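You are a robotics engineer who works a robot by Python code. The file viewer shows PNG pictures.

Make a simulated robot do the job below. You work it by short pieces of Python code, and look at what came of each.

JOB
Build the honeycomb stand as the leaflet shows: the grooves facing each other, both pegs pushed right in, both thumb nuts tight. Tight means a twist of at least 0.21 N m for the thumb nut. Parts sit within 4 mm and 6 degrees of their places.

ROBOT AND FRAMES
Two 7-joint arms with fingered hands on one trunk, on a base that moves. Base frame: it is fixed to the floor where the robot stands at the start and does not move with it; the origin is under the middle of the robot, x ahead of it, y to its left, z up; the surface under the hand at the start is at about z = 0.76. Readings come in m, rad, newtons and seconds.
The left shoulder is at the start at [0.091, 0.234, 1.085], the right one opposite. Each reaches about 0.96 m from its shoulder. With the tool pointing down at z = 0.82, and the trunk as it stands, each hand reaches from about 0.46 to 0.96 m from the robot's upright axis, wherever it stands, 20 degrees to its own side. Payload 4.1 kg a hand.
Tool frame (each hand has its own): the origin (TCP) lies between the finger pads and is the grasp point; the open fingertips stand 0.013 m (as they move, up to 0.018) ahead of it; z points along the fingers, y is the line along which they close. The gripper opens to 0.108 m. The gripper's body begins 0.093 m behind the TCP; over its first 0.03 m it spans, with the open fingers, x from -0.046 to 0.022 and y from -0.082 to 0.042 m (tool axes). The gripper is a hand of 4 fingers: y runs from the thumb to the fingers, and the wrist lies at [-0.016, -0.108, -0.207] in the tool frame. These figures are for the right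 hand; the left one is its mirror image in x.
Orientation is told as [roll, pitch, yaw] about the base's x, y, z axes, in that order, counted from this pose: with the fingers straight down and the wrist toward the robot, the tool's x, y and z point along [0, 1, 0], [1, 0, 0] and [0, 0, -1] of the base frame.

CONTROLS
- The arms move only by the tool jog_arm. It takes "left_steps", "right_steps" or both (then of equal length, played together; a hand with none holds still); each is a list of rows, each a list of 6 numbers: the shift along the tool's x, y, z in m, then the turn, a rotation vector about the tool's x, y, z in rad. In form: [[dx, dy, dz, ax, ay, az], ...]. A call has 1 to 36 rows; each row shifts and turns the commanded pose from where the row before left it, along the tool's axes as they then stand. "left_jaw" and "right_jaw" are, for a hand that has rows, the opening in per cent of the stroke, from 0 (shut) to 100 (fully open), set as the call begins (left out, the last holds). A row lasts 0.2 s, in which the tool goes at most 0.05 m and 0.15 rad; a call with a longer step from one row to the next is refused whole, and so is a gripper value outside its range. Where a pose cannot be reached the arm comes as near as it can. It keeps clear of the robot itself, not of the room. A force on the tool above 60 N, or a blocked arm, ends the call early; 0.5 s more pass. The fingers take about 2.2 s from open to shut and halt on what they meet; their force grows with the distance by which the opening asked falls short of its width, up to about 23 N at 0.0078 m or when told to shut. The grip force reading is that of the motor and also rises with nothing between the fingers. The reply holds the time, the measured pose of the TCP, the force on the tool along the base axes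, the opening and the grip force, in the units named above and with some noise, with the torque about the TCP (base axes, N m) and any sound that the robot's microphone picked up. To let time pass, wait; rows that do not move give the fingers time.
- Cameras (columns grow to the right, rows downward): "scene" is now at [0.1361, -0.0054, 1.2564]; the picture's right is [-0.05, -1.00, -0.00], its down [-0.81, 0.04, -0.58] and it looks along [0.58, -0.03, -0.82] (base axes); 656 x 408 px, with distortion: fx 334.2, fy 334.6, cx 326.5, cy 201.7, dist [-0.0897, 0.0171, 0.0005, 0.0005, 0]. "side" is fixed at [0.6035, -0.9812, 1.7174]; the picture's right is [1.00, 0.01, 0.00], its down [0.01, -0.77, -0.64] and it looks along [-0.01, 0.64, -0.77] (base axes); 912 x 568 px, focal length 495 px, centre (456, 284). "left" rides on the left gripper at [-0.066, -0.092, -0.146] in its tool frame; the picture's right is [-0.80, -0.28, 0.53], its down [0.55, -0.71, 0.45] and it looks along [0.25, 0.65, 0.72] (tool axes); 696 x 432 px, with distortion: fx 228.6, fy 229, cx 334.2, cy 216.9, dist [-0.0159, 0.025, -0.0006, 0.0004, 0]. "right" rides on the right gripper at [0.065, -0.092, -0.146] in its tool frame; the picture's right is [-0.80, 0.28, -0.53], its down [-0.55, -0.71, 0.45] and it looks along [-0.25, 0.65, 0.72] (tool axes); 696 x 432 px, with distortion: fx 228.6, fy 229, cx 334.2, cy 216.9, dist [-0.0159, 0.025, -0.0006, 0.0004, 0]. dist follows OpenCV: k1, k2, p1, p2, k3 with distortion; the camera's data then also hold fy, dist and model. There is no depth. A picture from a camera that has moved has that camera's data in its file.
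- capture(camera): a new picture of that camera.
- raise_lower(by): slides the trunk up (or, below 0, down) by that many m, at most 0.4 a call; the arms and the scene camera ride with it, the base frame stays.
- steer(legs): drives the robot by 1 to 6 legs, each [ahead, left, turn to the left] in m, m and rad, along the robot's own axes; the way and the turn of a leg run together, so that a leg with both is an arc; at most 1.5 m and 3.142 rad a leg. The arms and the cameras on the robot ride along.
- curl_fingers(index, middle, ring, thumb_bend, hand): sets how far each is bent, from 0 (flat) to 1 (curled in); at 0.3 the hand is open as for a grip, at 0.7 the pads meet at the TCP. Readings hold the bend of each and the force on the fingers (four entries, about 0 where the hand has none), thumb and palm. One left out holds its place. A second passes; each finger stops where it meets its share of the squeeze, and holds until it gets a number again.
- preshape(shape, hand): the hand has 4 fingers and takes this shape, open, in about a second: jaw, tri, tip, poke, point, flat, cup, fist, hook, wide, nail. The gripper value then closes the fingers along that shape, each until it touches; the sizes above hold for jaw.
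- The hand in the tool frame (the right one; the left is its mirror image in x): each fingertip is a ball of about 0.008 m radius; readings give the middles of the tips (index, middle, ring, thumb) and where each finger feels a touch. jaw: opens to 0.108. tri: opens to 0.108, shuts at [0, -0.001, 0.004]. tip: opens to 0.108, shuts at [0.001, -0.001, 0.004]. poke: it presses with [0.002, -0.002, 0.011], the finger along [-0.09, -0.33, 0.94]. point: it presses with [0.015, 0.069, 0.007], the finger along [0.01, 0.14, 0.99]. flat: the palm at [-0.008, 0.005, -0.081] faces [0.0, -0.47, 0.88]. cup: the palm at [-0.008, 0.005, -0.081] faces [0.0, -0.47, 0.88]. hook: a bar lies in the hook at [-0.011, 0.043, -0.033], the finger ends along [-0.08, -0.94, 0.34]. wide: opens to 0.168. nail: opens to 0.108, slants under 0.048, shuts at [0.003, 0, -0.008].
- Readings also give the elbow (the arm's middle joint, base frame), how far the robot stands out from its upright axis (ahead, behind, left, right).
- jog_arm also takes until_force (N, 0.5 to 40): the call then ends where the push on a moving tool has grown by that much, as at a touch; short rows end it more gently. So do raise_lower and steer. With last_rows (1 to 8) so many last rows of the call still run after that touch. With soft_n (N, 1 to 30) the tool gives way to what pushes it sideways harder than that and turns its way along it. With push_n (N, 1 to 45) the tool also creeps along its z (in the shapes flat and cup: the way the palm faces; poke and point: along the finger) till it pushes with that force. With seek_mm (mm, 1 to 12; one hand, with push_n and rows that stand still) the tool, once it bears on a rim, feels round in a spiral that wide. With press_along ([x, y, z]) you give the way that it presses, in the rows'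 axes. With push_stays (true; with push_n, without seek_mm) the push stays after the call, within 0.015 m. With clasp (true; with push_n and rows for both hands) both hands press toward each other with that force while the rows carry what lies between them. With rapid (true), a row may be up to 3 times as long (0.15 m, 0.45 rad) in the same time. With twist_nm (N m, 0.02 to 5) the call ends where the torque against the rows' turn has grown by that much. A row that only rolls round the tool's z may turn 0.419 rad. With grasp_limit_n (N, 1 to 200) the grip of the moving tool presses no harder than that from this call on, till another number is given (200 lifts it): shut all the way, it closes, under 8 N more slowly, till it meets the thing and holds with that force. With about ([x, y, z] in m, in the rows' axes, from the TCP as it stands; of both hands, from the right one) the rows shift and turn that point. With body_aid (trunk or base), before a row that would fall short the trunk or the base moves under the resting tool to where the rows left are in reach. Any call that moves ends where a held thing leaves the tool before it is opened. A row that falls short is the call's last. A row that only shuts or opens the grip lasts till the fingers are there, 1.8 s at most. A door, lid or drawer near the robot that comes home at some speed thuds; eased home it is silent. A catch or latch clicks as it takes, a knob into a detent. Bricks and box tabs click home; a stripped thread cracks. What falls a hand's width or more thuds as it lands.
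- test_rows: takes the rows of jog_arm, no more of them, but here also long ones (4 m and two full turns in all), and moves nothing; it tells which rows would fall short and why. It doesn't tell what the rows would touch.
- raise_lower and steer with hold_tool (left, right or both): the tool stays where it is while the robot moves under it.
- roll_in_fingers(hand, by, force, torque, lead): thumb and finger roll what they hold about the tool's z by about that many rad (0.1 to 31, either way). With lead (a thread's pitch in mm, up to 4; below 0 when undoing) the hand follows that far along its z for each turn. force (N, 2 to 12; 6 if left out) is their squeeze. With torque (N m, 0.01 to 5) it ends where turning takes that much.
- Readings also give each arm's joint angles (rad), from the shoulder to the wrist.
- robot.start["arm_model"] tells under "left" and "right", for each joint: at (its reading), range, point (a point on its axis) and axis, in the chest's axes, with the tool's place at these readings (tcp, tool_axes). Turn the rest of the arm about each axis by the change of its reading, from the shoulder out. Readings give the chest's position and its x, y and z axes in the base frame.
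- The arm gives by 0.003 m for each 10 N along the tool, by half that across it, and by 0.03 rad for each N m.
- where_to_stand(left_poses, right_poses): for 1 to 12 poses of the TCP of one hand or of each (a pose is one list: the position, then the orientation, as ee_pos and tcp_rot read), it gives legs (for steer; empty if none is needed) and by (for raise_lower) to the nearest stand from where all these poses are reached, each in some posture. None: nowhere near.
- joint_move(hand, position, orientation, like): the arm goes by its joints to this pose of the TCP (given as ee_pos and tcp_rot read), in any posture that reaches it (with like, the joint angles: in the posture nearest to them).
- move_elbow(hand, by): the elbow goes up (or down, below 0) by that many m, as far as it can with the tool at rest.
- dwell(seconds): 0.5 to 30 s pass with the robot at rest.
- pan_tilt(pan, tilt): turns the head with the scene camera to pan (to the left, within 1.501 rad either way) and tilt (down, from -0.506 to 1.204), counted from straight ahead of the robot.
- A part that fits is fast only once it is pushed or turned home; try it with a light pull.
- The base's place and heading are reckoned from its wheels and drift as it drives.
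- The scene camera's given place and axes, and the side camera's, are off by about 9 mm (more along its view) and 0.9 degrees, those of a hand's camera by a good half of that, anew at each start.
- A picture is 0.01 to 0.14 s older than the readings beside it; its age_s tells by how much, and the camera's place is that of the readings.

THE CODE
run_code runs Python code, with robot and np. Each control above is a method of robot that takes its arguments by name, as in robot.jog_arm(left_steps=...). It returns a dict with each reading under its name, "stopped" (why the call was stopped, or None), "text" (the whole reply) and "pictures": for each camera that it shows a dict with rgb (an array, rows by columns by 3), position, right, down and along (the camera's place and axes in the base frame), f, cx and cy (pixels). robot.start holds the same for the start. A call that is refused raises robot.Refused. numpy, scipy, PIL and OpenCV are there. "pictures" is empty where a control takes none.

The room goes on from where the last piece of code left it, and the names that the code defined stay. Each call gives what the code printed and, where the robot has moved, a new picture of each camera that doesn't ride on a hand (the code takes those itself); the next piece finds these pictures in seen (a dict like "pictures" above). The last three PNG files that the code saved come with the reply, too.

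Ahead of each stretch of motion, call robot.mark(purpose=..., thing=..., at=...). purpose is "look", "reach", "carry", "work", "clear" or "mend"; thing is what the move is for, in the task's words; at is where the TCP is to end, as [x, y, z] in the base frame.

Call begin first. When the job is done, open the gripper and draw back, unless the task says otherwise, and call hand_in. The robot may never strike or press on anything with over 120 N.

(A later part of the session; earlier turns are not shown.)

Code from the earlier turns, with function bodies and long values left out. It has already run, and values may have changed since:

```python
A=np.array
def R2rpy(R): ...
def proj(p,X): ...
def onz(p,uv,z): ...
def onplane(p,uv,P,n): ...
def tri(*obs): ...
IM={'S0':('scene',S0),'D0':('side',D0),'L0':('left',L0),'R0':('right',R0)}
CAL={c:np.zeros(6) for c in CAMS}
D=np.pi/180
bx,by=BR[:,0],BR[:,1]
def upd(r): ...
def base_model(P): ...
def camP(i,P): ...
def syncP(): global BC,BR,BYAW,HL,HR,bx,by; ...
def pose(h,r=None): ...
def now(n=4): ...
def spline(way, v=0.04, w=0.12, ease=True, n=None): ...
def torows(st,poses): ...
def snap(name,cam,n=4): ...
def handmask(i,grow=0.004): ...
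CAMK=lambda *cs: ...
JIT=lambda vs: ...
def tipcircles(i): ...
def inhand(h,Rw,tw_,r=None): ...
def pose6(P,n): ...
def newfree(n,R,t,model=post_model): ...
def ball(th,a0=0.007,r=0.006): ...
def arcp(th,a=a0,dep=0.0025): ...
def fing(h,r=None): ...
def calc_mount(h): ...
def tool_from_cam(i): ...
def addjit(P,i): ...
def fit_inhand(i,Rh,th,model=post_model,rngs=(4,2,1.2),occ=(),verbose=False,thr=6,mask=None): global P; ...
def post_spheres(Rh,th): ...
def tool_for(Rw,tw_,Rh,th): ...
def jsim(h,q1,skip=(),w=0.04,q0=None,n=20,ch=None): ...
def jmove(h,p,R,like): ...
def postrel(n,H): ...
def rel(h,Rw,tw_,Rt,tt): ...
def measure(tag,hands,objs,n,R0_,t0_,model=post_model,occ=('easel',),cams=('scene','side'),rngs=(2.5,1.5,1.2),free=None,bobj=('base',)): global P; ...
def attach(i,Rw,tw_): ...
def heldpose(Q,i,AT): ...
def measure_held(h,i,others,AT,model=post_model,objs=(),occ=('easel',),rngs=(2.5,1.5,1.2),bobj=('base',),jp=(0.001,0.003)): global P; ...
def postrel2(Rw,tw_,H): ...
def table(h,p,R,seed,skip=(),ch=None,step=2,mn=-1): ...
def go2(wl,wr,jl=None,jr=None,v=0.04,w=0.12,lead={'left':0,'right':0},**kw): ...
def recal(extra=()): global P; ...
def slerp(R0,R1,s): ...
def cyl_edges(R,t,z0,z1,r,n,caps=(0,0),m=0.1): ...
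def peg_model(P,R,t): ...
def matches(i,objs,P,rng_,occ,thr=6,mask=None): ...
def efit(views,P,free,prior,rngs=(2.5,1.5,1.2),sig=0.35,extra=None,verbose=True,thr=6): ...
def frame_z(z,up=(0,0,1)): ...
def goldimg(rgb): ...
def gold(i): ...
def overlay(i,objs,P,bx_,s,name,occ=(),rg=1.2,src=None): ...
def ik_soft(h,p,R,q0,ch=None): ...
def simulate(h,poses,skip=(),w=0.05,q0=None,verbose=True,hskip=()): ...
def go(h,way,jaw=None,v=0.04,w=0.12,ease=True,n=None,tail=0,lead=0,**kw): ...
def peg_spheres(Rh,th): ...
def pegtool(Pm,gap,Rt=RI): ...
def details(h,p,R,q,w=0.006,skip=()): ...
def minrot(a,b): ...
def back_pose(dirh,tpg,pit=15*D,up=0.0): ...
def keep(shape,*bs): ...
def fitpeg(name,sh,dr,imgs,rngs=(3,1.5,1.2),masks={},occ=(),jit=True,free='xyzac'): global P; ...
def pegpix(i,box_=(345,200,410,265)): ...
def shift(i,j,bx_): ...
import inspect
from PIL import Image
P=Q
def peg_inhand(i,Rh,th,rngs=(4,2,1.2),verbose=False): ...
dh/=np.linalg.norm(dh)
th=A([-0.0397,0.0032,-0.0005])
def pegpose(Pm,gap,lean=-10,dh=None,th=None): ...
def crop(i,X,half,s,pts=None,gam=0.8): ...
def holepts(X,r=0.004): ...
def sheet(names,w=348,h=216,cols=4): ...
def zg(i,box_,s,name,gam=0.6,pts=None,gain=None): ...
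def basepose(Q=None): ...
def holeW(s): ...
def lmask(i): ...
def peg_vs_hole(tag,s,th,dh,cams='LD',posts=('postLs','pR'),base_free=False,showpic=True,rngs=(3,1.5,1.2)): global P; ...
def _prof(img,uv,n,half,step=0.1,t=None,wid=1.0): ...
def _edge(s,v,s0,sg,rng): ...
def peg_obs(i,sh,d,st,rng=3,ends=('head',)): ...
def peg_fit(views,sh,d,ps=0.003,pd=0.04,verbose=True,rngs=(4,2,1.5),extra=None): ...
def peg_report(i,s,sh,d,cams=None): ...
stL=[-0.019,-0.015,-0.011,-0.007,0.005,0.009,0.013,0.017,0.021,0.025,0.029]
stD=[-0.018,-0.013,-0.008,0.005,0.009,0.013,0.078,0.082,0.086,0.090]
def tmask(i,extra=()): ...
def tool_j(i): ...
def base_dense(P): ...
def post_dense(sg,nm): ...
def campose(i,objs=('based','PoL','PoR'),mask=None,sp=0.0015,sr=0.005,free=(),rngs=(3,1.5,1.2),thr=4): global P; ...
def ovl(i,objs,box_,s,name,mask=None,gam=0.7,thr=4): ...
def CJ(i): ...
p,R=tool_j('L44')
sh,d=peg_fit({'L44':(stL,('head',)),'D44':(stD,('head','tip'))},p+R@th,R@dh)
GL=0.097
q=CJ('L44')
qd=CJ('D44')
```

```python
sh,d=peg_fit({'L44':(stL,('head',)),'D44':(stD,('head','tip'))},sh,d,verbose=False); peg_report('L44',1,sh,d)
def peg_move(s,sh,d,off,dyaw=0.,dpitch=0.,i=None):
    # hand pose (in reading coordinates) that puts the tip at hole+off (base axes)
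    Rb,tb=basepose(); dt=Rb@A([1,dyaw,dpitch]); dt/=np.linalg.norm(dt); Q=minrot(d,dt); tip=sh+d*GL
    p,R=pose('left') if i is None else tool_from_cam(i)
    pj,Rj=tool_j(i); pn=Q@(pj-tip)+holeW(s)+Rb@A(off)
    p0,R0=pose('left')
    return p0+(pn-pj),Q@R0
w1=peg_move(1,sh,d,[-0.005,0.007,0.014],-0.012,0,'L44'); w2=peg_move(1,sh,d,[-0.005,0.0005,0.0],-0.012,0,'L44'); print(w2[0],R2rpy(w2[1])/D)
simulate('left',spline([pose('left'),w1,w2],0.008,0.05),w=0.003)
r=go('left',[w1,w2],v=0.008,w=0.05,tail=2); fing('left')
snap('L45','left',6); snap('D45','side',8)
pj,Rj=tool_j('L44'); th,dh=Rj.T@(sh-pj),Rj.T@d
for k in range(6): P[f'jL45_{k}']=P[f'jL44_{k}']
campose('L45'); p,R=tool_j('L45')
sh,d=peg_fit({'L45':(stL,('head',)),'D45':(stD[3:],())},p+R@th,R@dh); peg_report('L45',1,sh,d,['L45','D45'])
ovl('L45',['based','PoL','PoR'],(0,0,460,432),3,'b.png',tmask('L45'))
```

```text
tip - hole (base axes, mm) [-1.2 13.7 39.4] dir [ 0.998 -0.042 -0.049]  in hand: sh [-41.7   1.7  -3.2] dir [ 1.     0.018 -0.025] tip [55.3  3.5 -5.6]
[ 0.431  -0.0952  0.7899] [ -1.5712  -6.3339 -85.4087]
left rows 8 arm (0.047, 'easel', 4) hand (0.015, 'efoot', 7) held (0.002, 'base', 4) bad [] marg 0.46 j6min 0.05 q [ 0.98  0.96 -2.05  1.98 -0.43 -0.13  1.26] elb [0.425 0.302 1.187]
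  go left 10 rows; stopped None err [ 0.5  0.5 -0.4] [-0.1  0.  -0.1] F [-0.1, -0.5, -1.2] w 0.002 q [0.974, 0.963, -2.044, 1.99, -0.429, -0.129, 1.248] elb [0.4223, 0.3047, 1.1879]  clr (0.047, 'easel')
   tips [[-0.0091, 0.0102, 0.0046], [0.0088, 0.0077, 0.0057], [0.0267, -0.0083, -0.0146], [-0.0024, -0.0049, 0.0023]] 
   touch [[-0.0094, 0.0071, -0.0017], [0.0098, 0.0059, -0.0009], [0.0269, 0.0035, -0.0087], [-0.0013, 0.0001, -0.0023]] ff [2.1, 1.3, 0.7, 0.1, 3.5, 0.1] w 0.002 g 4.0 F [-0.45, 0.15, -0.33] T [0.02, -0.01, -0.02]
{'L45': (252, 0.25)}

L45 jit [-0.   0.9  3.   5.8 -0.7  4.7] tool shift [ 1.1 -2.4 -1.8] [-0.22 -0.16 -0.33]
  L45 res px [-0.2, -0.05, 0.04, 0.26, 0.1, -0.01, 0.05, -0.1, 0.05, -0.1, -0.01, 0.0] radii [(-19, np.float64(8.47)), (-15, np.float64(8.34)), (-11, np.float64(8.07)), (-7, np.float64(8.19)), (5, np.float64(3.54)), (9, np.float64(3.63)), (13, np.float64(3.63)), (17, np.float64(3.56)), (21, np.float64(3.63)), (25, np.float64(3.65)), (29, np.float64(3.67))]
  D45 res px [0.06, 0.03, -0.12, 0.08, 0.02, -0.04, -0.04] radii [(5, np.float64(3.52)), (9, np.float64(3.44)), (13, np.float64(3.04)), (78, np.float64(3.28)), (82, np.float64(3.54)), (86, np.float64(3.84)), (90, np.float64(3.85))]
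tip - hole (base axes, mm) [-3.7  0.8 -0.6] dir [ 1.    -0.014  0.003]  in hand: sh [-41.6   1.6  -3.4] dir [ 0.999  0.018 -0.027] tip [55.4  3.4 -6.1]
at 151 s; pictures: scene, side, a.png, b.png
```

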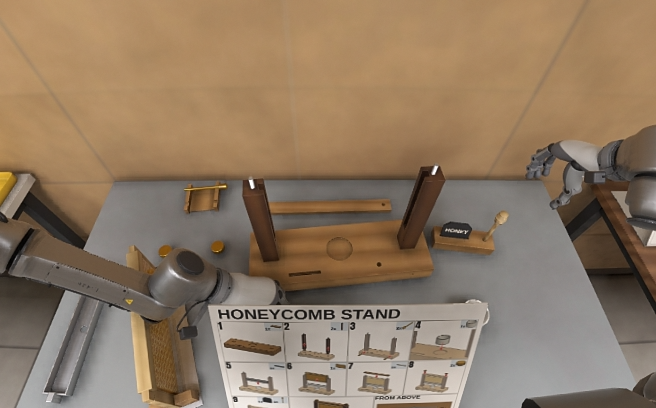

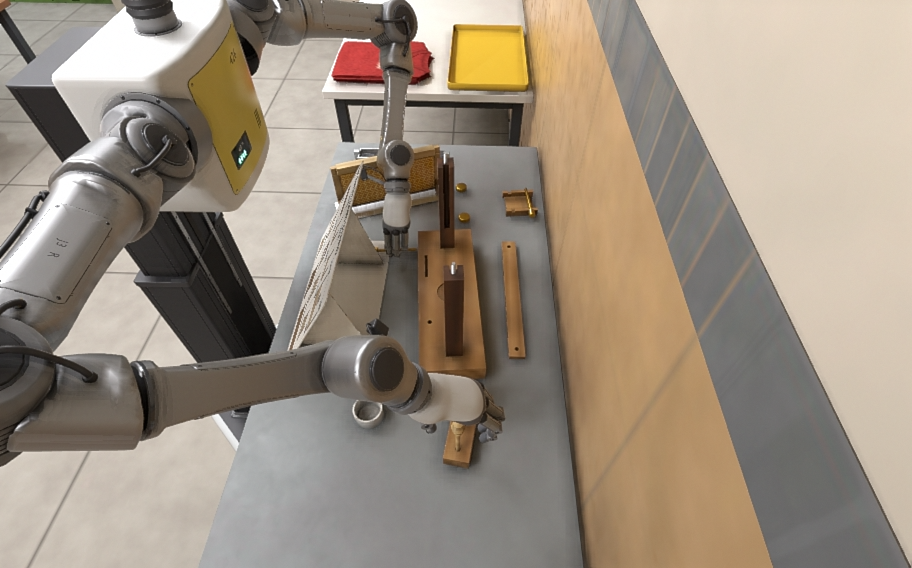

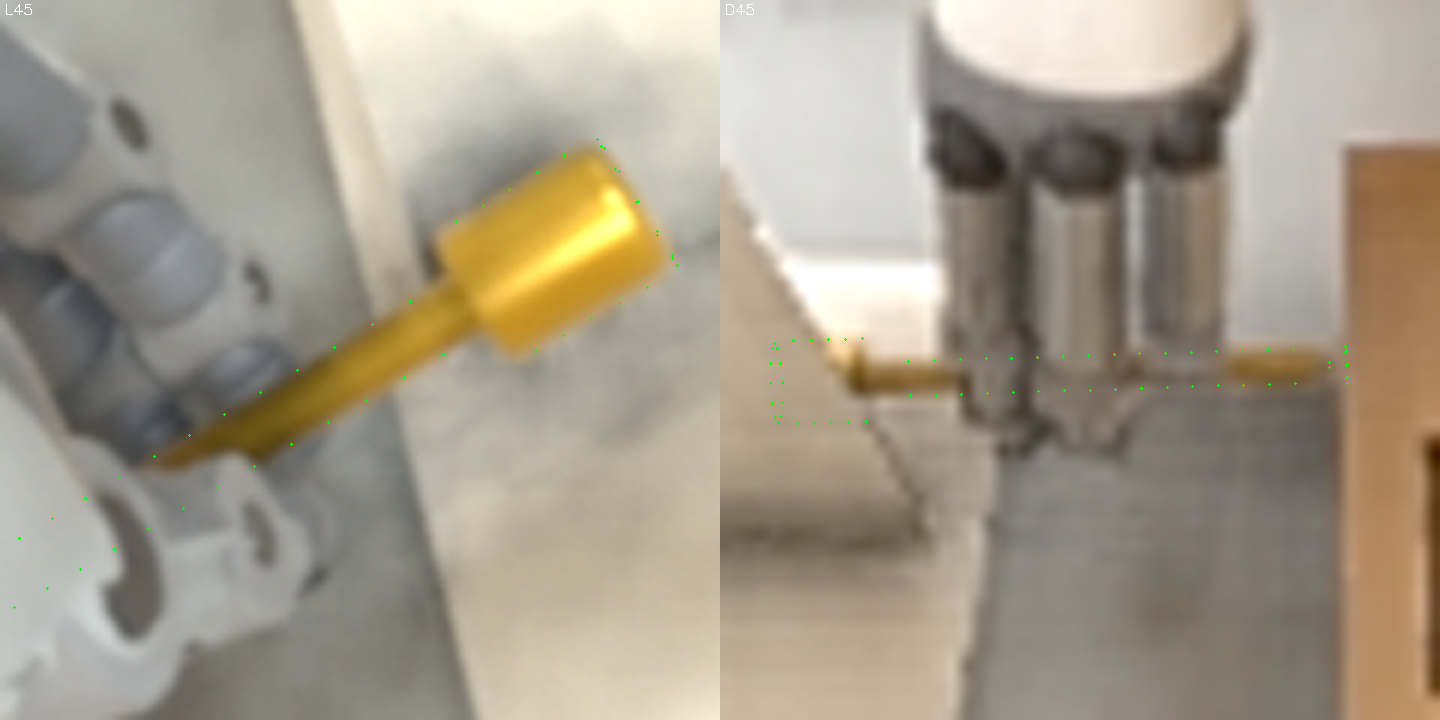

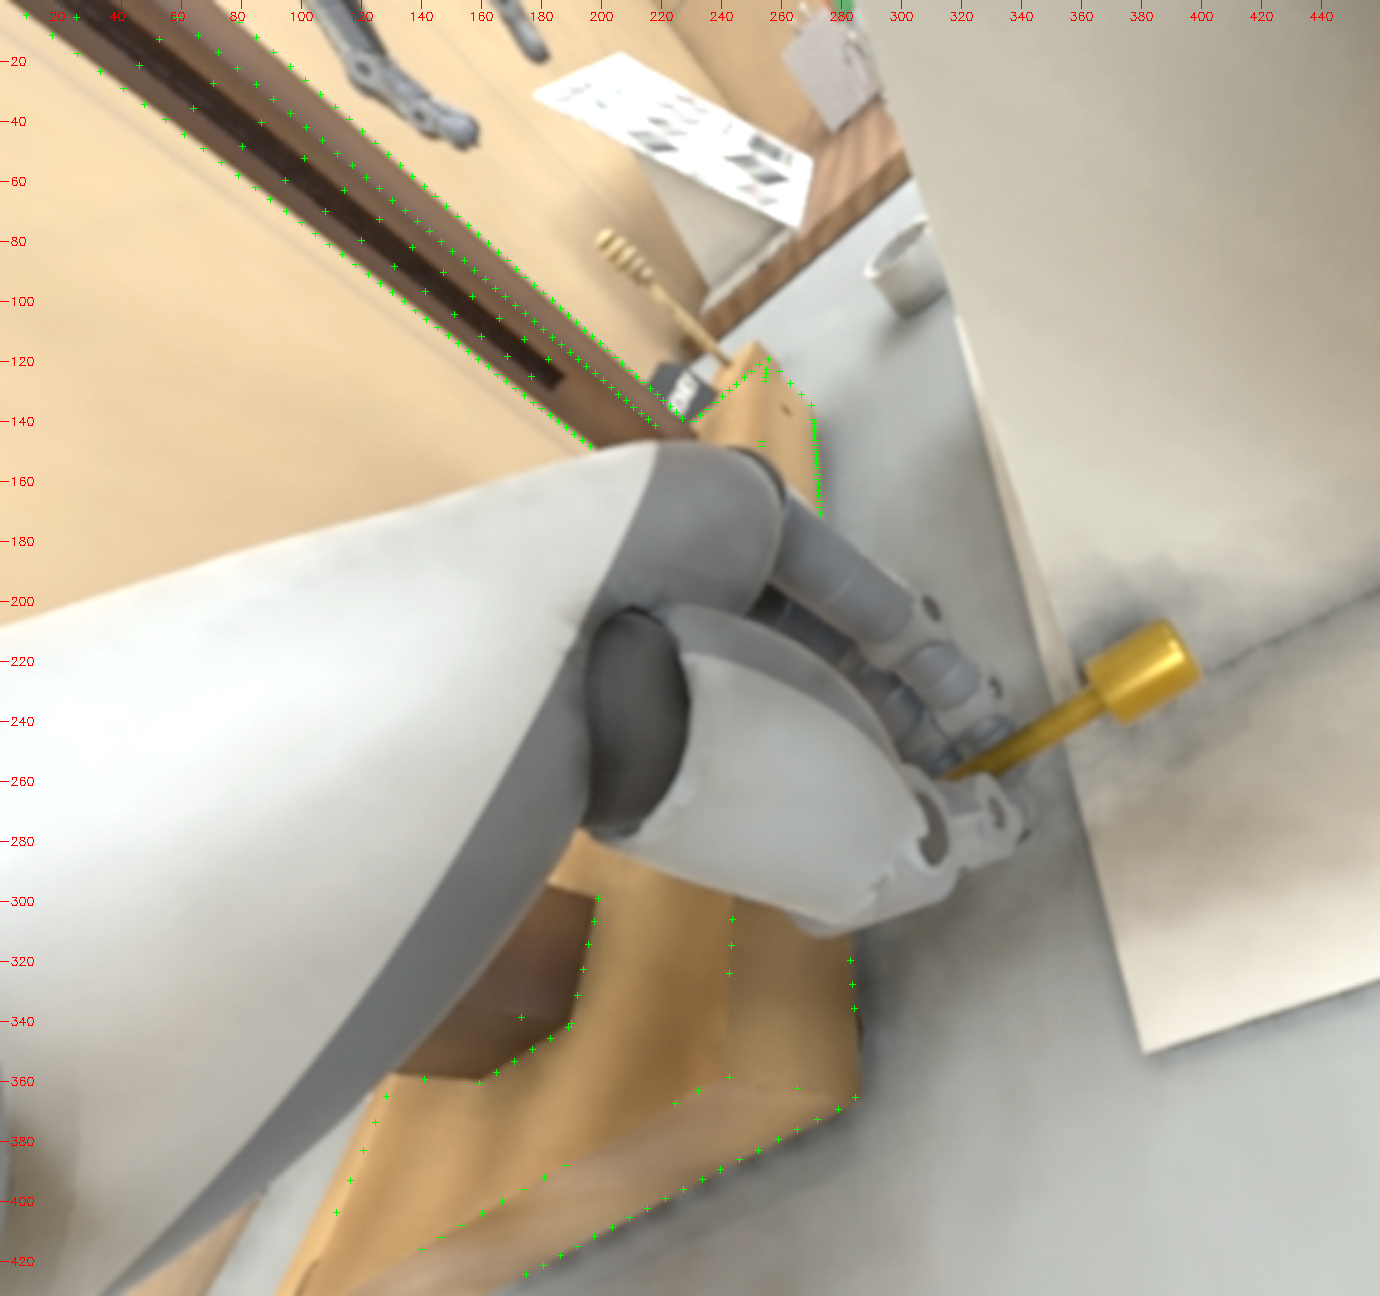

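```python
def darkspot(i,uv,h=4):
    g=IM[i][1]['rgb'].astype(float).mean(2); x0,y0=int(round(uv[0])),int(round(uv[1])); w=g[y0-h:y0+h+1,x0-h:x0+h+1]
    yy,xx=np.mgrid[-h:h+1,-h:h+1]; M=np.c_[np.ones(w.size),xx.ravel(),yy.ravel()]; rim=(np.maximum(abs(xx),abs(yy))==h).ravel()
    c=np.linalg.lstsq(M[rim],w.ravel()[rim],rcond=None)[0]; dk=(M@c).reshape(w.shape)-w; dk=np.clip(dk-0.3*dk.max(),0,None)
    return A([x0+(dk*xx).sum()/dk.sum(),y0+(dk*yy).sum()/dk.sum()])
Rb,tb=basepose()
for i in ('L44','L45'):
    q=CJ(i); X=holeW(-1); uv=darkspot(i,proj(q,X)[0]); J=np.c_[proj(q,X+by*0.001)[0]-proj(q,X)[0],proj(q,X+[0,0,0.001])[0]-proj(q,X)[0]]
    print(i,uv,proj(q,X)[0],'J',J.round(2).tolist(),'dz only',(uv-proj(q,X)[0])@J[:,1]/(J[:,1]@J[:,1]))
for i in ('S14','S15','S16','S17','S22','S36','S2','S3','S6'):
    q=CJ(i); X=holeW(1); uv=darkspot(i,proj(q,X)[0],3); print(i,np.round(Rb.T@(onplane(q,uv,X,bx)-X)*1e3,1))
Image.fromarray(np.hstack([crop(i,holeW(-1),14,22,holepts(holeW(-1))) for i in ('L44','L45')])).save('a.png')
```

```text
L44 [273.5195 150.5461] [273.5498 151.433 ] J [[0.03, -0.34], [0.22, -0.38]] dz only 1.3478816898061943
L45 [261.7086 136.366 ] [261.8706 136.1333] J [[-0.0, -0.41], [0.22, -0.42]] dz only -0.09265508286191457
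S14 [0.  1.  0.6]
S15 [0.  0.9 1.9]
S16 [-0.   0.4  1.7]
S17 [-0.   0.7  1.1]
S22 [ 0.  -0.8  8.2]
S36 [-0.   1.5  2.1]
S2 [-0.   1.7  0. ]
S3 [ 0.   1.8 -0.7]
S6 [ 0.   2.  -1.2]
at 151 s; pictures: a.png
```

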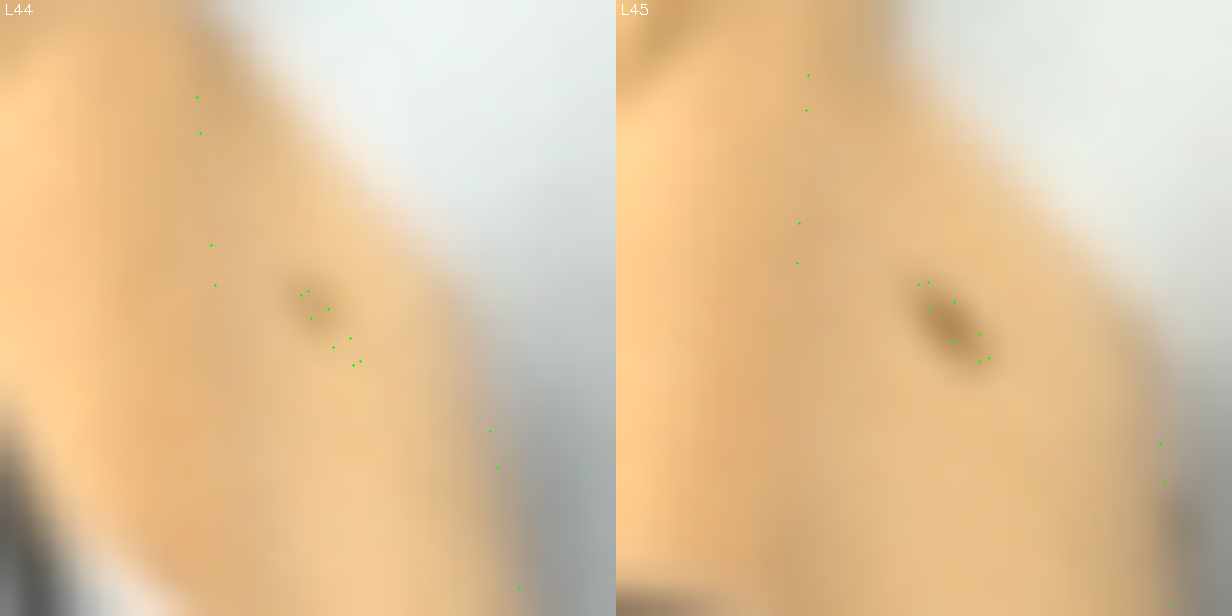

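```python
def shift(h,ws,jaw=None,tail=0,**kw):
    p,R=pose(h); rows=[list(map(float,R.T@A(w)))+[0.,0.,0.] for w in ws]+[[0.]*6]*tail
    a={h+'_steps':rows}
    if jaw is not None: a[h+'_jaw']=jaw
    r=upd(robot.jog_arm(**a,**kw)); p2,R2=pose(h)
    print('  shift',h,'moved',np.round((p2-p)*1e3,1),'stopped',r['stopped'],'F',r.get(h+'_mean force',r[h+'_force']),'T',r[h+'_ft_torque'],'w',r[h+'_gripper_width'],r.get('sound',''))
    return r
Rb,tb=basepose(); bx,by=Rb[:,0],Rb[:,1]; up=A([0,0,1.])
robot.mark(purpose='work',thing='peg',at=list(map(float,pose('left')[0]+0.026*bx)))
r=shift('left',[-0.0006*by+0.0009*up+0.0005*bx]+[0.0015*bx]*8,until_force=2.5,tail=2); fing('left')
def pegcheck(tag,s,posts=('based','PoL','PoR'),prev=None,stD_=None,pic=True):
    global sh,d,th,dh
    L,Dd='L'+tag,'D'+tag; snap(L,'left',6); snap(Dd,'side',8)
    if prev:
        for k in range(6): P[f'j{L}_{k}']=P[f'j{prev}_{k}']
    campose(L,posts); p,R=tool_j(L); V={L:(stL,('head',))}
    if stD_: V[Dd]=(stD_,())
    sh,d=peg_fit(V,p+R@th,R@dh,ps=0.002,pd=0.03); peg_report(L,s,sh,d,[L,Dd] if pic else None); th,dh=R.T@(sh-p),R.T@d
p,R=tool_j('L45'); th,dh=R.T@(sh-p),R.T@d
pegcheck('46',1,prev='L45',stD_=[0.005,0.009,0.013,0.078,0.082])
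```

```text
shift left moved [12.3 -1.2  0.2] stopped None F [-0.02, 0.38, -0.5] T [0.0, -0.02, 0.01] w 0.0016 
   tips [[-0.0081, 0.0078, 0.0037], [0.0092, 0.0069, 0.0036], [0.0267, -0.0083, -0.0146], [-0.0006, -0.0075, 0.0042]] 
   touch [[-0.0083, 0.0043, -0.0009], [0.0094, 0.0039, -0.0015], [0.0282, 0.0019, -0.0087], [-0.0019, -0.0034, -0.0034]] ff [1.2, 1.0, 0.9, 0.0, 1.4, 0.0] w 0.0016 g 2.6 F [-0.02, 0.38, -0.5] T [0.0, -0.02, 0.01]
{'L46': (258, 0.21)}

L46 jit [-1.9  0.8  3.9  7.2  0.   4.4] tool shift [ 2.7 -3.5 -1.3] [-0.27 -0.11 -0.39]
  L46 res px [0.25, -0.07, -0.03, -0.17, -0.04, 0.1, 0.03, 0.01] radii [(5, np.float64(3.39)), (9, np.float64(3.62)), (13, np.float64(3.59)), (17, np.float64(3.64)), (21, np.float64(3.56)), (25, np.float64(3.81)), (29, np.float64(3.93))]
  D46 res px [0.13, 0.03, -0.07, -0.03, -0.01] radii [(5, np.float64(3.59)), (9, np.float64(3.46)), (13, np.float64(3.25)), (78, np.float64(3.43)), (82, np.float64(3.39))]
tip - hole (base axes, mm) [ 9.6  0.4 -1. ] dir [ 0.998 -0.057 -0.012]  in hand: sh [-40.5  -3.2  -4.3] dir [ 0.998  0.058 -0.008] tip [56.4  2.5 -5.1]
at 153 s; pictures: scene, side, a.png
```

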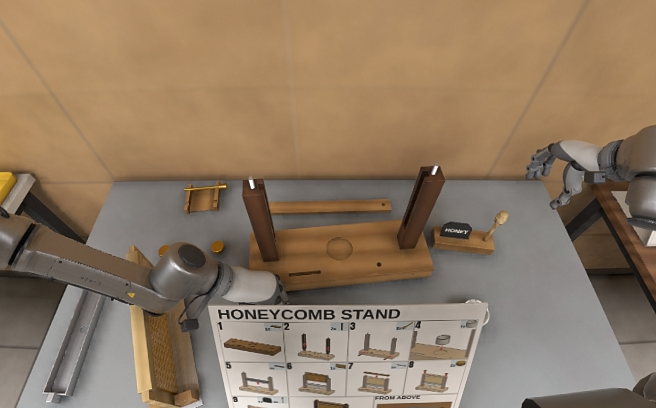

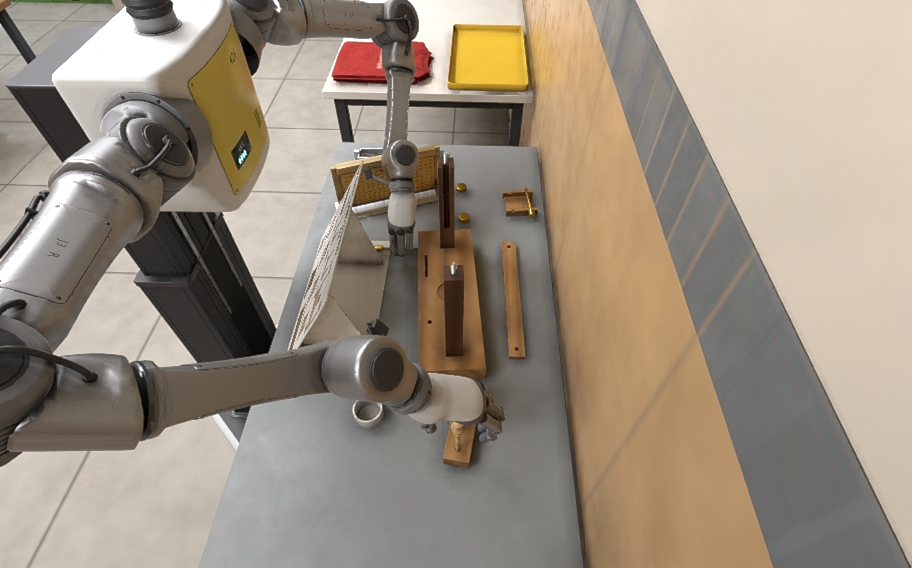

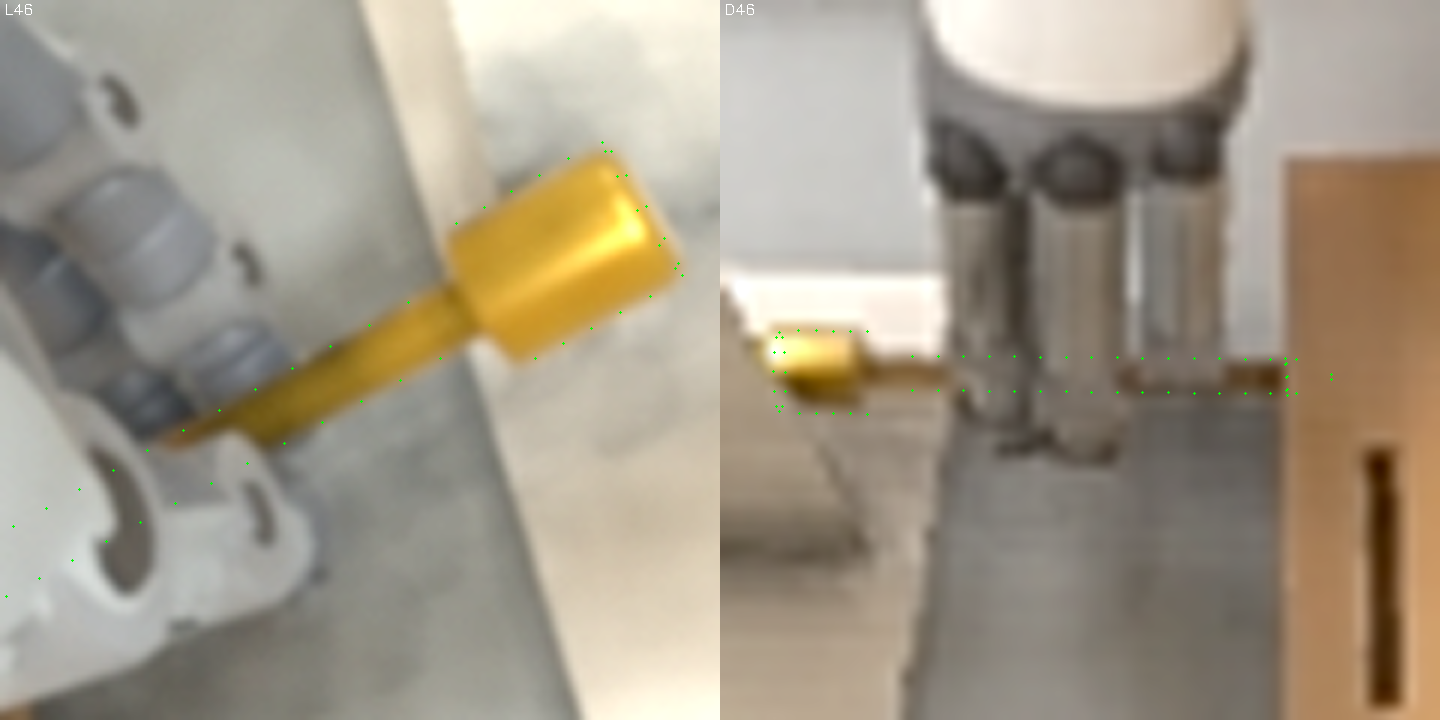

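```python
r=shift('left',[0.0012*bx-0.0008*by]*3+[0.0024*bx]*3,until_force=3.5,tail=1); fing('left')
pegcheck('47',1,prev='L46',stD_=[0.005,0.009,0.013])
```

```text
shift left moved [11.5  0.   1. ] stopped None F [0.4, 0.9, -1.0] T [0.02, -0.03, 0.03] w 0.0016 
   tips [[-0.0081, 0.0078, 0.0037], [0.0092, 0.0069, 0.0036], [0.0267, -0.0083, -0.0146], [-0.0006, -0.0075, 0.0042]] 
   touch [[-0.008, 0.0036, -0.0018], [0.009, 0.0035, -0.0016], [0.0278, 0.0011, -0.0093], [-0.0011, -0.0034, -0.0041]] ff [1.2, 1.0, 0.8, 0.0, 1.6, 0.0] w 0.0016 g 2.2 F [0.4, 0.9, -1.0] T [0.02, -0.03, 0.03]
{'L47': (264, 0.19)}

L47 jit [-1.1  0.7  3.9  4.5  2.1  4.2] tool shift [ 1.8 -3.1 -2.2] [-0.08 -0.05 -0.36]
  L47 res px [0.08, -0.09, -0.11, 0.13, -0.01, 0.0, -0.02, 0.09, 0.09, -0.19, 0.0] radii [(-19, np.float64(8.46)), (-15, np.float64(8.65)), (-11, np.float64(8.65)), (5, np.float64(3.47)), (9, np.float64(3.6)), (13, np.float64(3.55)), (17, np.float64(3.52)), (21, np.float64(3.52)), (25, np.float64(3.73)), (29, np.float64(3.7))]
  D47 res px [0.03, 0.03, -0.09] radii [(5, np.float64(2.44)), (9, np.float64(2.2)), (13, np.float64(2.3))]
tip - hole (base axes, mm) [19.8 -1.9 -3. ] dir [ 0.999 -0.04  -0.038]  in hand: sh [-40.4  -1.6  -4.1] dir [0.999 0.039 0.014] tip [56.6  2.2 -2.8]
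at 155 s; pictures: scene, side, a.png
```

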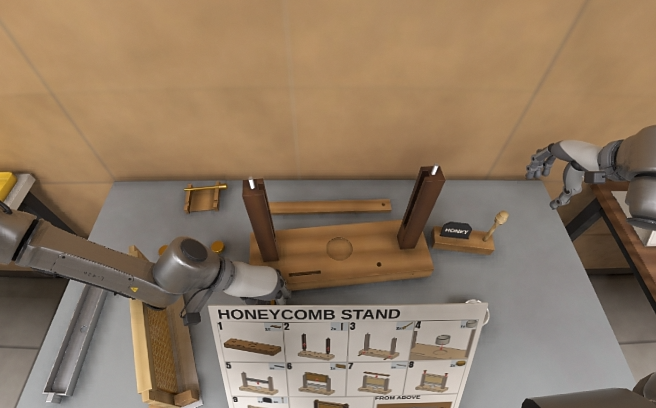

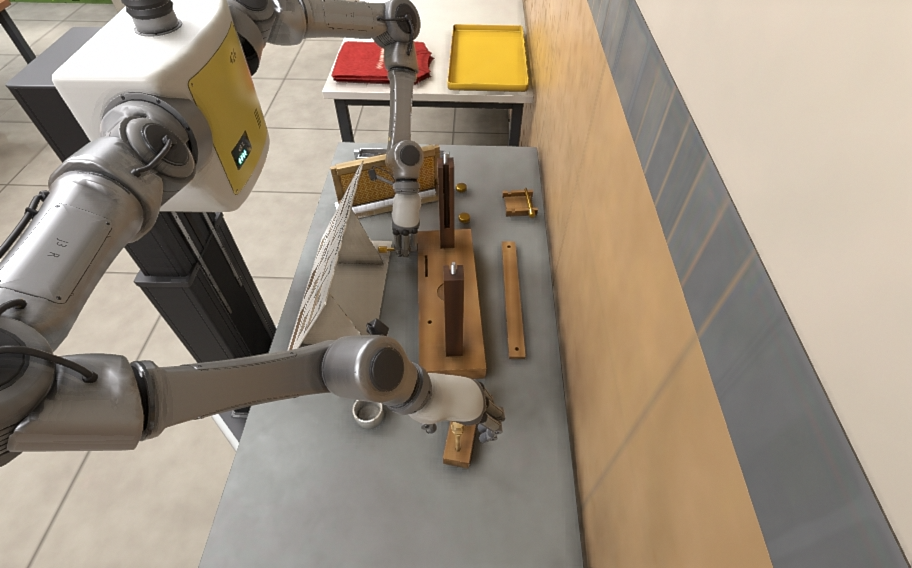

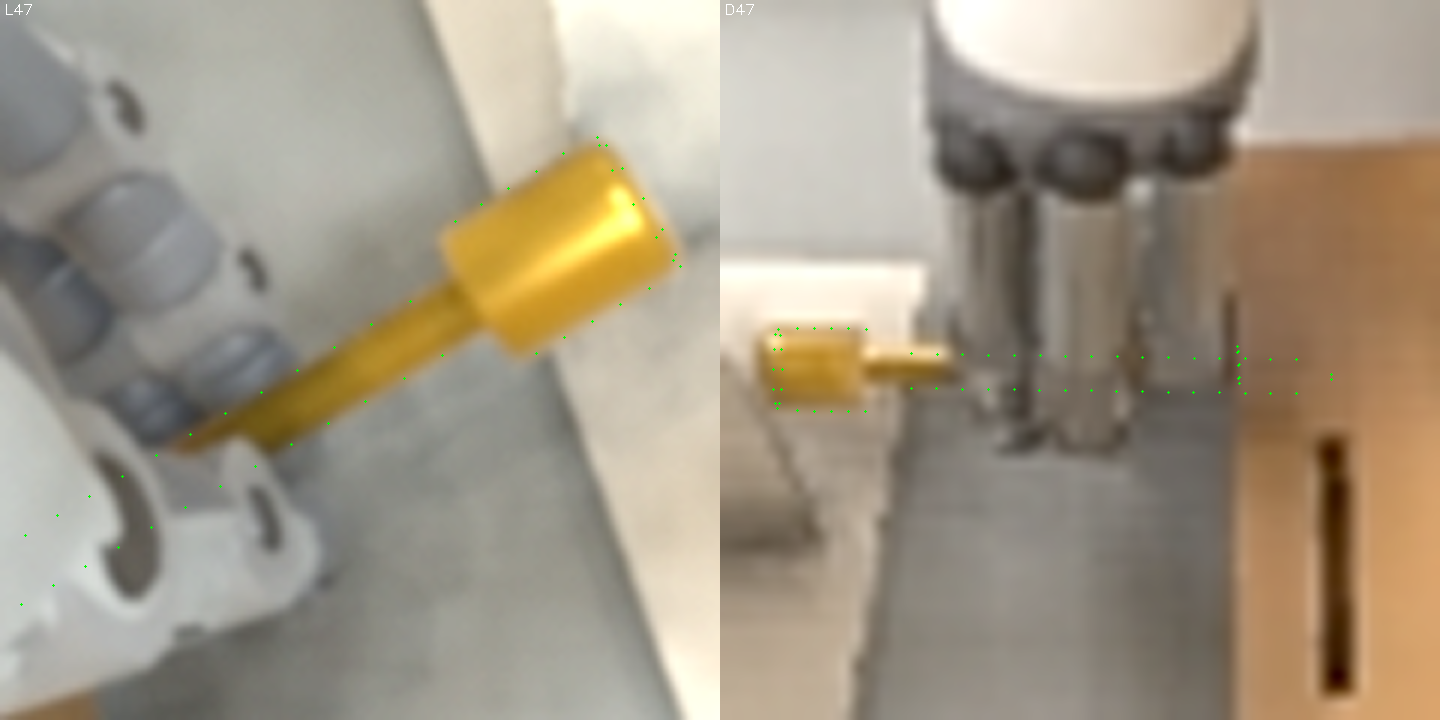

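```python
r=upd(robot.curl_fingers(ring=0.95,hand='left')); fing('left')
r=shift('left',[0.002*bx-0.0008*by]*2+[0.003*bx]*4,until_force=3.5,tail=1); fing('left')
pegcheck('48',1,prev='L47',stD_=[-0.018,-0.013,-0.008,0.005,0.009,0.013])
```

```text
tips [[-0.0062, 0.0062, 0.0027], [0.0091, 0.0053, 0.0033], [0.0276, -0.0109, -0.0182], [-0.0013, -0.0077, 0.0032]] 
   touch [[-0.0059, 0.0026, -0.0023], [0.0097, 0.0031, -0.0028], None, [-0.0028, -0.0024, -0.0045]] ff [1.7, 1.6, 0.1, 0.0, 2.8, 0.0] w 0.0 g 3.0 F [-0.04, -0.1, -1.51] T [-0.01, -0.02, -0.01]
  shift left moved [ 5.2 -1.   1.3] stopped stopped in row 4 (left hand): the force on the tool changed by as much as was asked; the commanded pose now lies on the row's line, as far along as the tool got F [-1.5, 0.6, -0.3] T [-0.01, -0.01, 0.01] w 0.0 
   tips [[-0.0077, 0.005, 0.0028], [0.0092, 0.0033, 0.0034], [0.0267, -0.0124, -0.0175], [-0.0013, -0.0077, 0.0032]] 
   touch [[-0.0052, 0.0018, -0.0023], [0.0088, 0.0023, -0.0027], [0.035, 0.0129, -0.0215], [-0.0021, -0.0031, -0.0031]] ff [1.6, 1.2, 1.1, 0.1, 2.3, 0.1] w 0.0 g 3.4 F [-1.5, 0.6, -0.3] T [-0.01, -0.01, 0.01]
{'L48': (271, 0.22)}

L48 jit [-1.7 -0.   3.6  7.   1.8  2.9] tool shift [ 1.7 -3.8 -1. ] [-0.24  0.02 -0.38]
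  L48 res px [-0.03, 0.04, 0.11, -0.3, 0.0, -0.03, 0.04, 0.04, 0.14, -0.07, -0.04, 0.0] radii [(-19, np.float64(8.63)), (-15, np.float64(8.62)), (-11, np.float64(8.62)), (-7, np.float64(8.34)), (5, np.float64(3.64)), (9, np.float64(3.66)), (13, np.float64(3.59)), (17, np.float64(3.46)), (21, np.float64(3.56)), (25, np.float64(3.48)), (29, np.float64(3.43))]
  D48 res px [-0.01, 0.06, 0.11, -0.03, -0.01, -0.07] radii [(-18, np.float64(8.88)), (-13, np.float64(8.87)), (-8, np.float64(8.9)), (5, np.float64(2.58)), (9, np.float64(2.66)), (13, np.float64(2.75))]
tip - hole (base axes, mm) [25.  -1.9 -4.4] dir [ 0.995 -0.042 -0.088]  in hand: sh [-39.9  -2.4  -8.4] dir [0.997 0.035 0.064] tip [56.8  1.  -2.2]
at 157 s; pictures: scene, side, a.png
```

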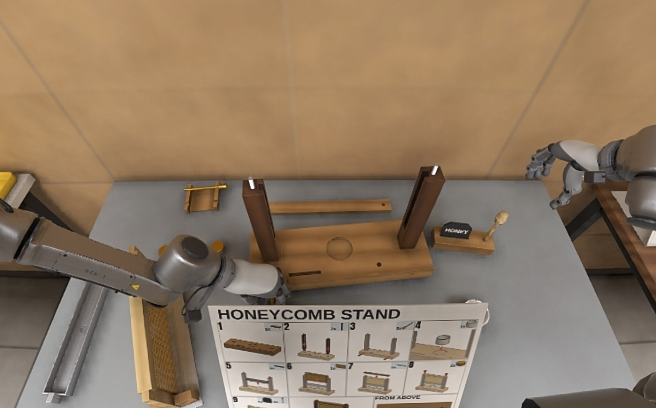

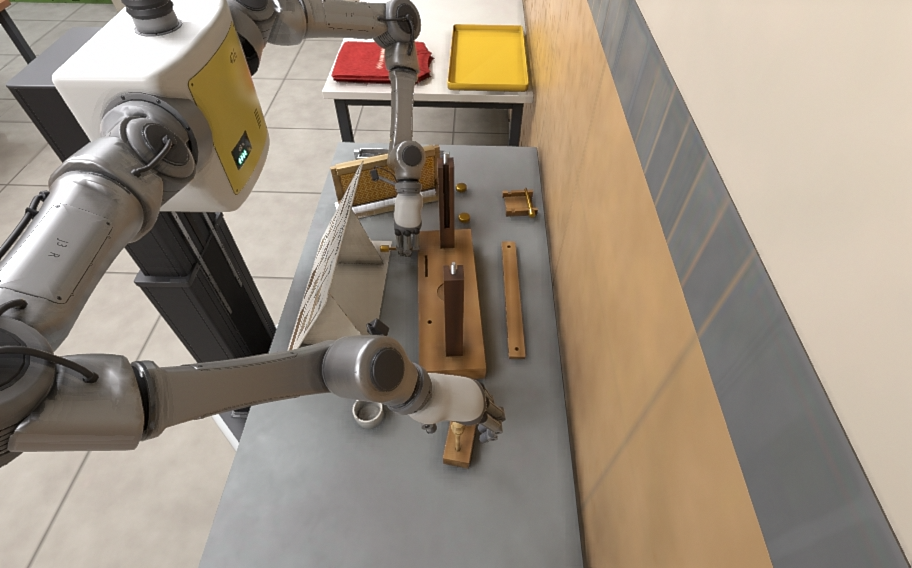

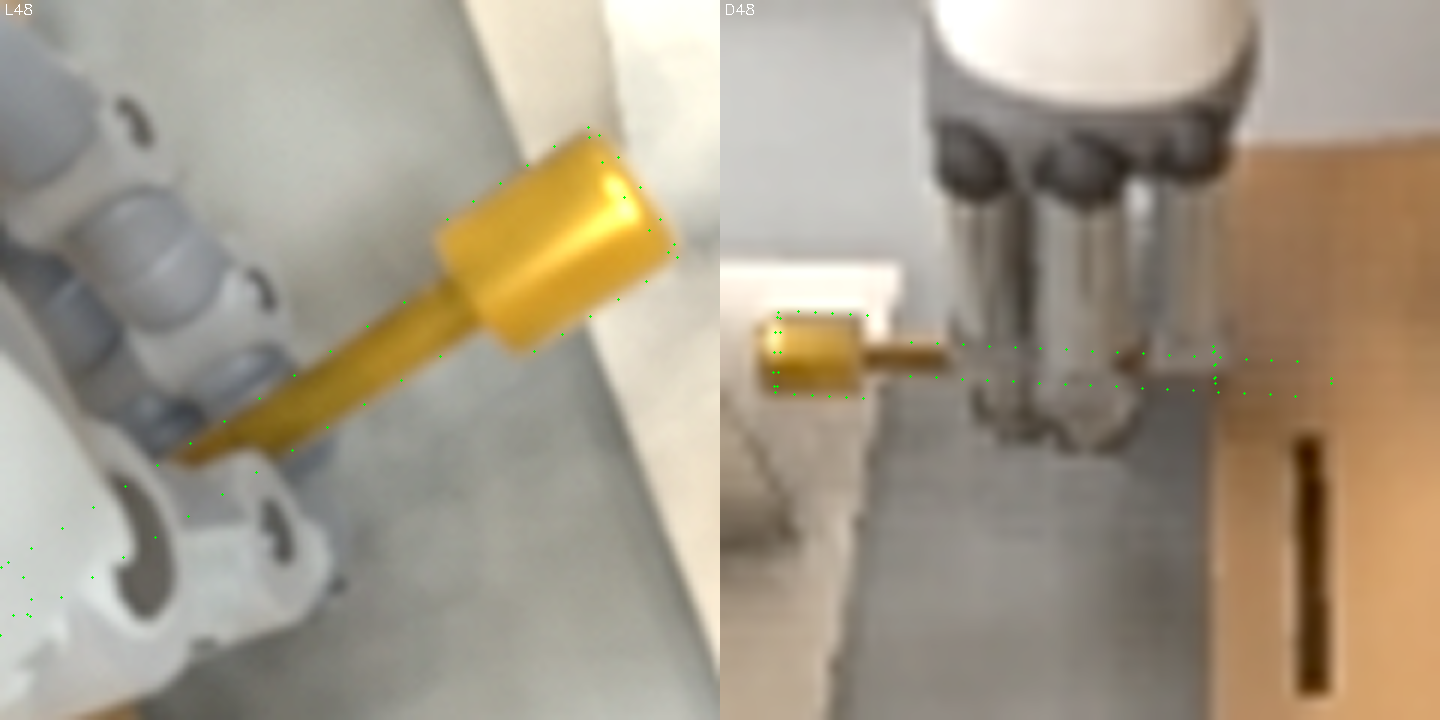

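```python
r=shift('left',[-0.0025*bx-0.0025*up-0.0008*by]); fing('left')
r=upd(robot.curl_fingers(ring=0.97,hand='left')); print(r['left_bend']); fing('left')
```

```text
shift left moved [-2.4 -1.3 -4. ] stopped None F [0.2, 0.2, -1.6] T [0.02, 0.01, 0.01] w 0.0 
   tips [[-0.0064, 0.0059, 0.0033], [0.0092, 0.0033, 0.0034], [0.0267, -0.0124, -0.0175], [-0.0013, -0.0077, 0.0032]] 
   touch [None, [0.0091, 0.0018, -0.0029], [0.0282, -0.0004, -0.0105], [-0.0019, -0.0024, -0.0027]] ff [0.0, 0.8, 0.7, 0.0, 1.6, 0.0] w 0.0 g 1.4 F [0.2, 0.2, -1.6] T [0.02, 0.01, 0.01]
[0.71, 0.72, 0.8, 0.69]
   tips [[-0.0071, 0.0052, 0.0028], [0.0098, 0.0024, 0.002], [0.0271, -0.0147, -0.0217], [-0.0013, -0.0077, 0.0032]] 
   touch [None, [0.0092, 0.0015, -0.0044], None, None] ff [0.1, 1.6, 0.0, 0.1, 0.0, 0.0] w 0.0 g 0.3 F [-0.05, -0.08, -1.56] T [0.01, -0.01, 0.01]
at 159 s; pictures: scene, side
```

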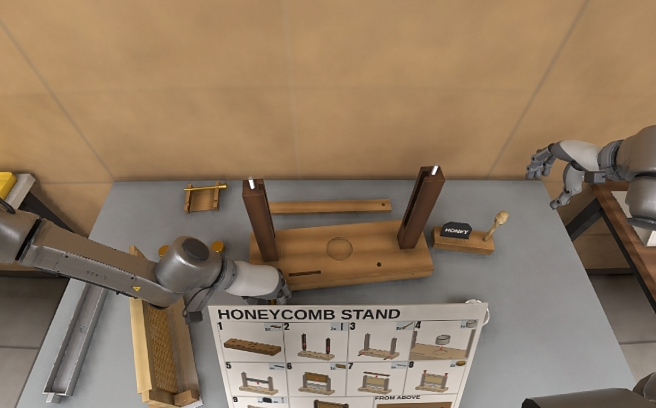

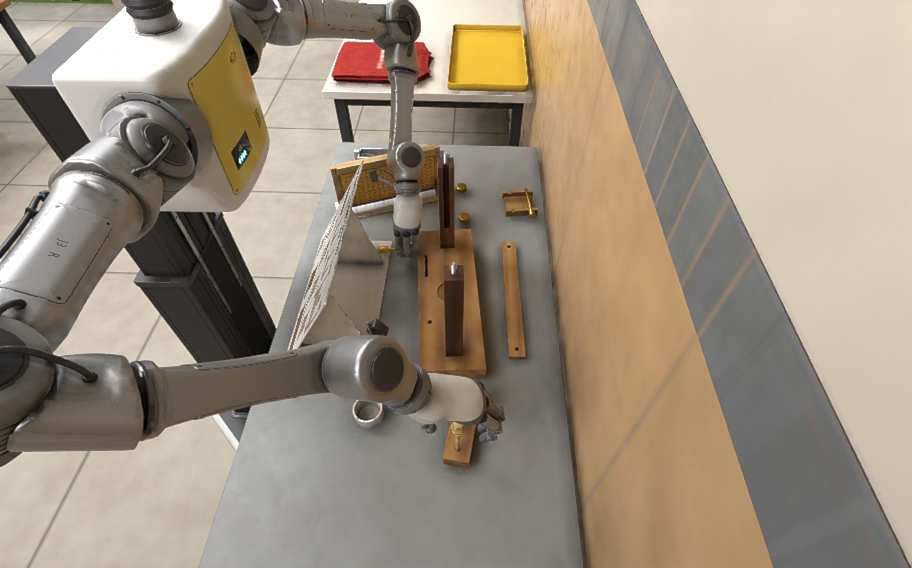

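```python
robot.mark(purpose='reach',thing='peg',at=[0.409,-0.101,0.795])
r=upd(robot.curl_fingers(index=0.58,middle=0.58,thumb_bend=0.58,ring=0.97,hand='left')); print(r['left_bend']); fing('left')
snap('L49','left',4); snap('D49','side',6)
for k in range(6): P[f'jL49_{k}']=P[f'jL48_{k}']
campose('L49'); H=holeW(1); d0=Rb@A([1,-0.02,0.08]); d0/=np.linalg.norm(d0)
def inhole(s,w=0.0007):
    H=holeW(s); Rb,tb=basepose()
    return lambda s_,d_: list((Rb.T@(s_+d_*(((H+0.012*Rb[:,0]-s_)@Rb[:,0])/(d_@Rb[:,0]))-H))[1:]/w)
sh,d=peg_fit({'L49':(stL[:8],('head',)),'D49':([-0.018,-0.013,-0.008,0.005,0.009,0.013],())},H-d0*0.075,d0,ps=0.004,pd=0.06,rngs=(6,4,2,1.5),extra=inhole(1)); peg_report('L49',1,sh,d,['L49','D49'])
```

```text
[0.68, 0.68, 0.86, 0.58]
   tips [[-0.0071, 0.0135, 0.0031], [0.0103, 0.0121, 0.0024], [0.0259, -0.023, -0.0338], [0.0019, -0.0272, 0.004]] 
   touch None ff [0.0, 0.0, 0.0, 0.0, 0.0, 0.0] w 0.0259 g 0.2 F [0.07, 0.01, -0.32] T [-0.02, -0.01, -0.02]
{'L49': (265, 0.21)}

L49 jit [-0.9 -0.1  4.   4.6  1.4  2. ] tool shift [ 1.4 -3.7 -1.8] [-0.15  0.02 -0.26]
  L49 res px [0.08, -0.05, -0.19, 0.08, 0.01, 0.08, -0.02, -0.0] radii [(-19, np.float64(8.49)), (-15, np.float64(8.45)), (-11, np.float64(8.46)), (5, np.float64(3.33)), (9, np.float64(3.33)), (13, np.float64(3.39)), (17, np.float64(3.4))]
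  D49 res px [0.27, 0.16, -0.23, -0.27, -0.05] radii [(-18, np.float64(9.21)), (-13, np.float64(9.24)), (5, np.float64(4.59)), (9, np.float64(4.6)), (13, np.float64(5.13))]
tip - hole (base axes, mm) [22.  -0.5  0.1] dir [ 0.996 -0.052  0.076]  in hand: sh [-39.9  -7.1   0.8] dir [ 0.993  0.066 -0.099] tip [56.4 -0.7 -8.8]
at 161 s; pictures: scene, side, a.png
```

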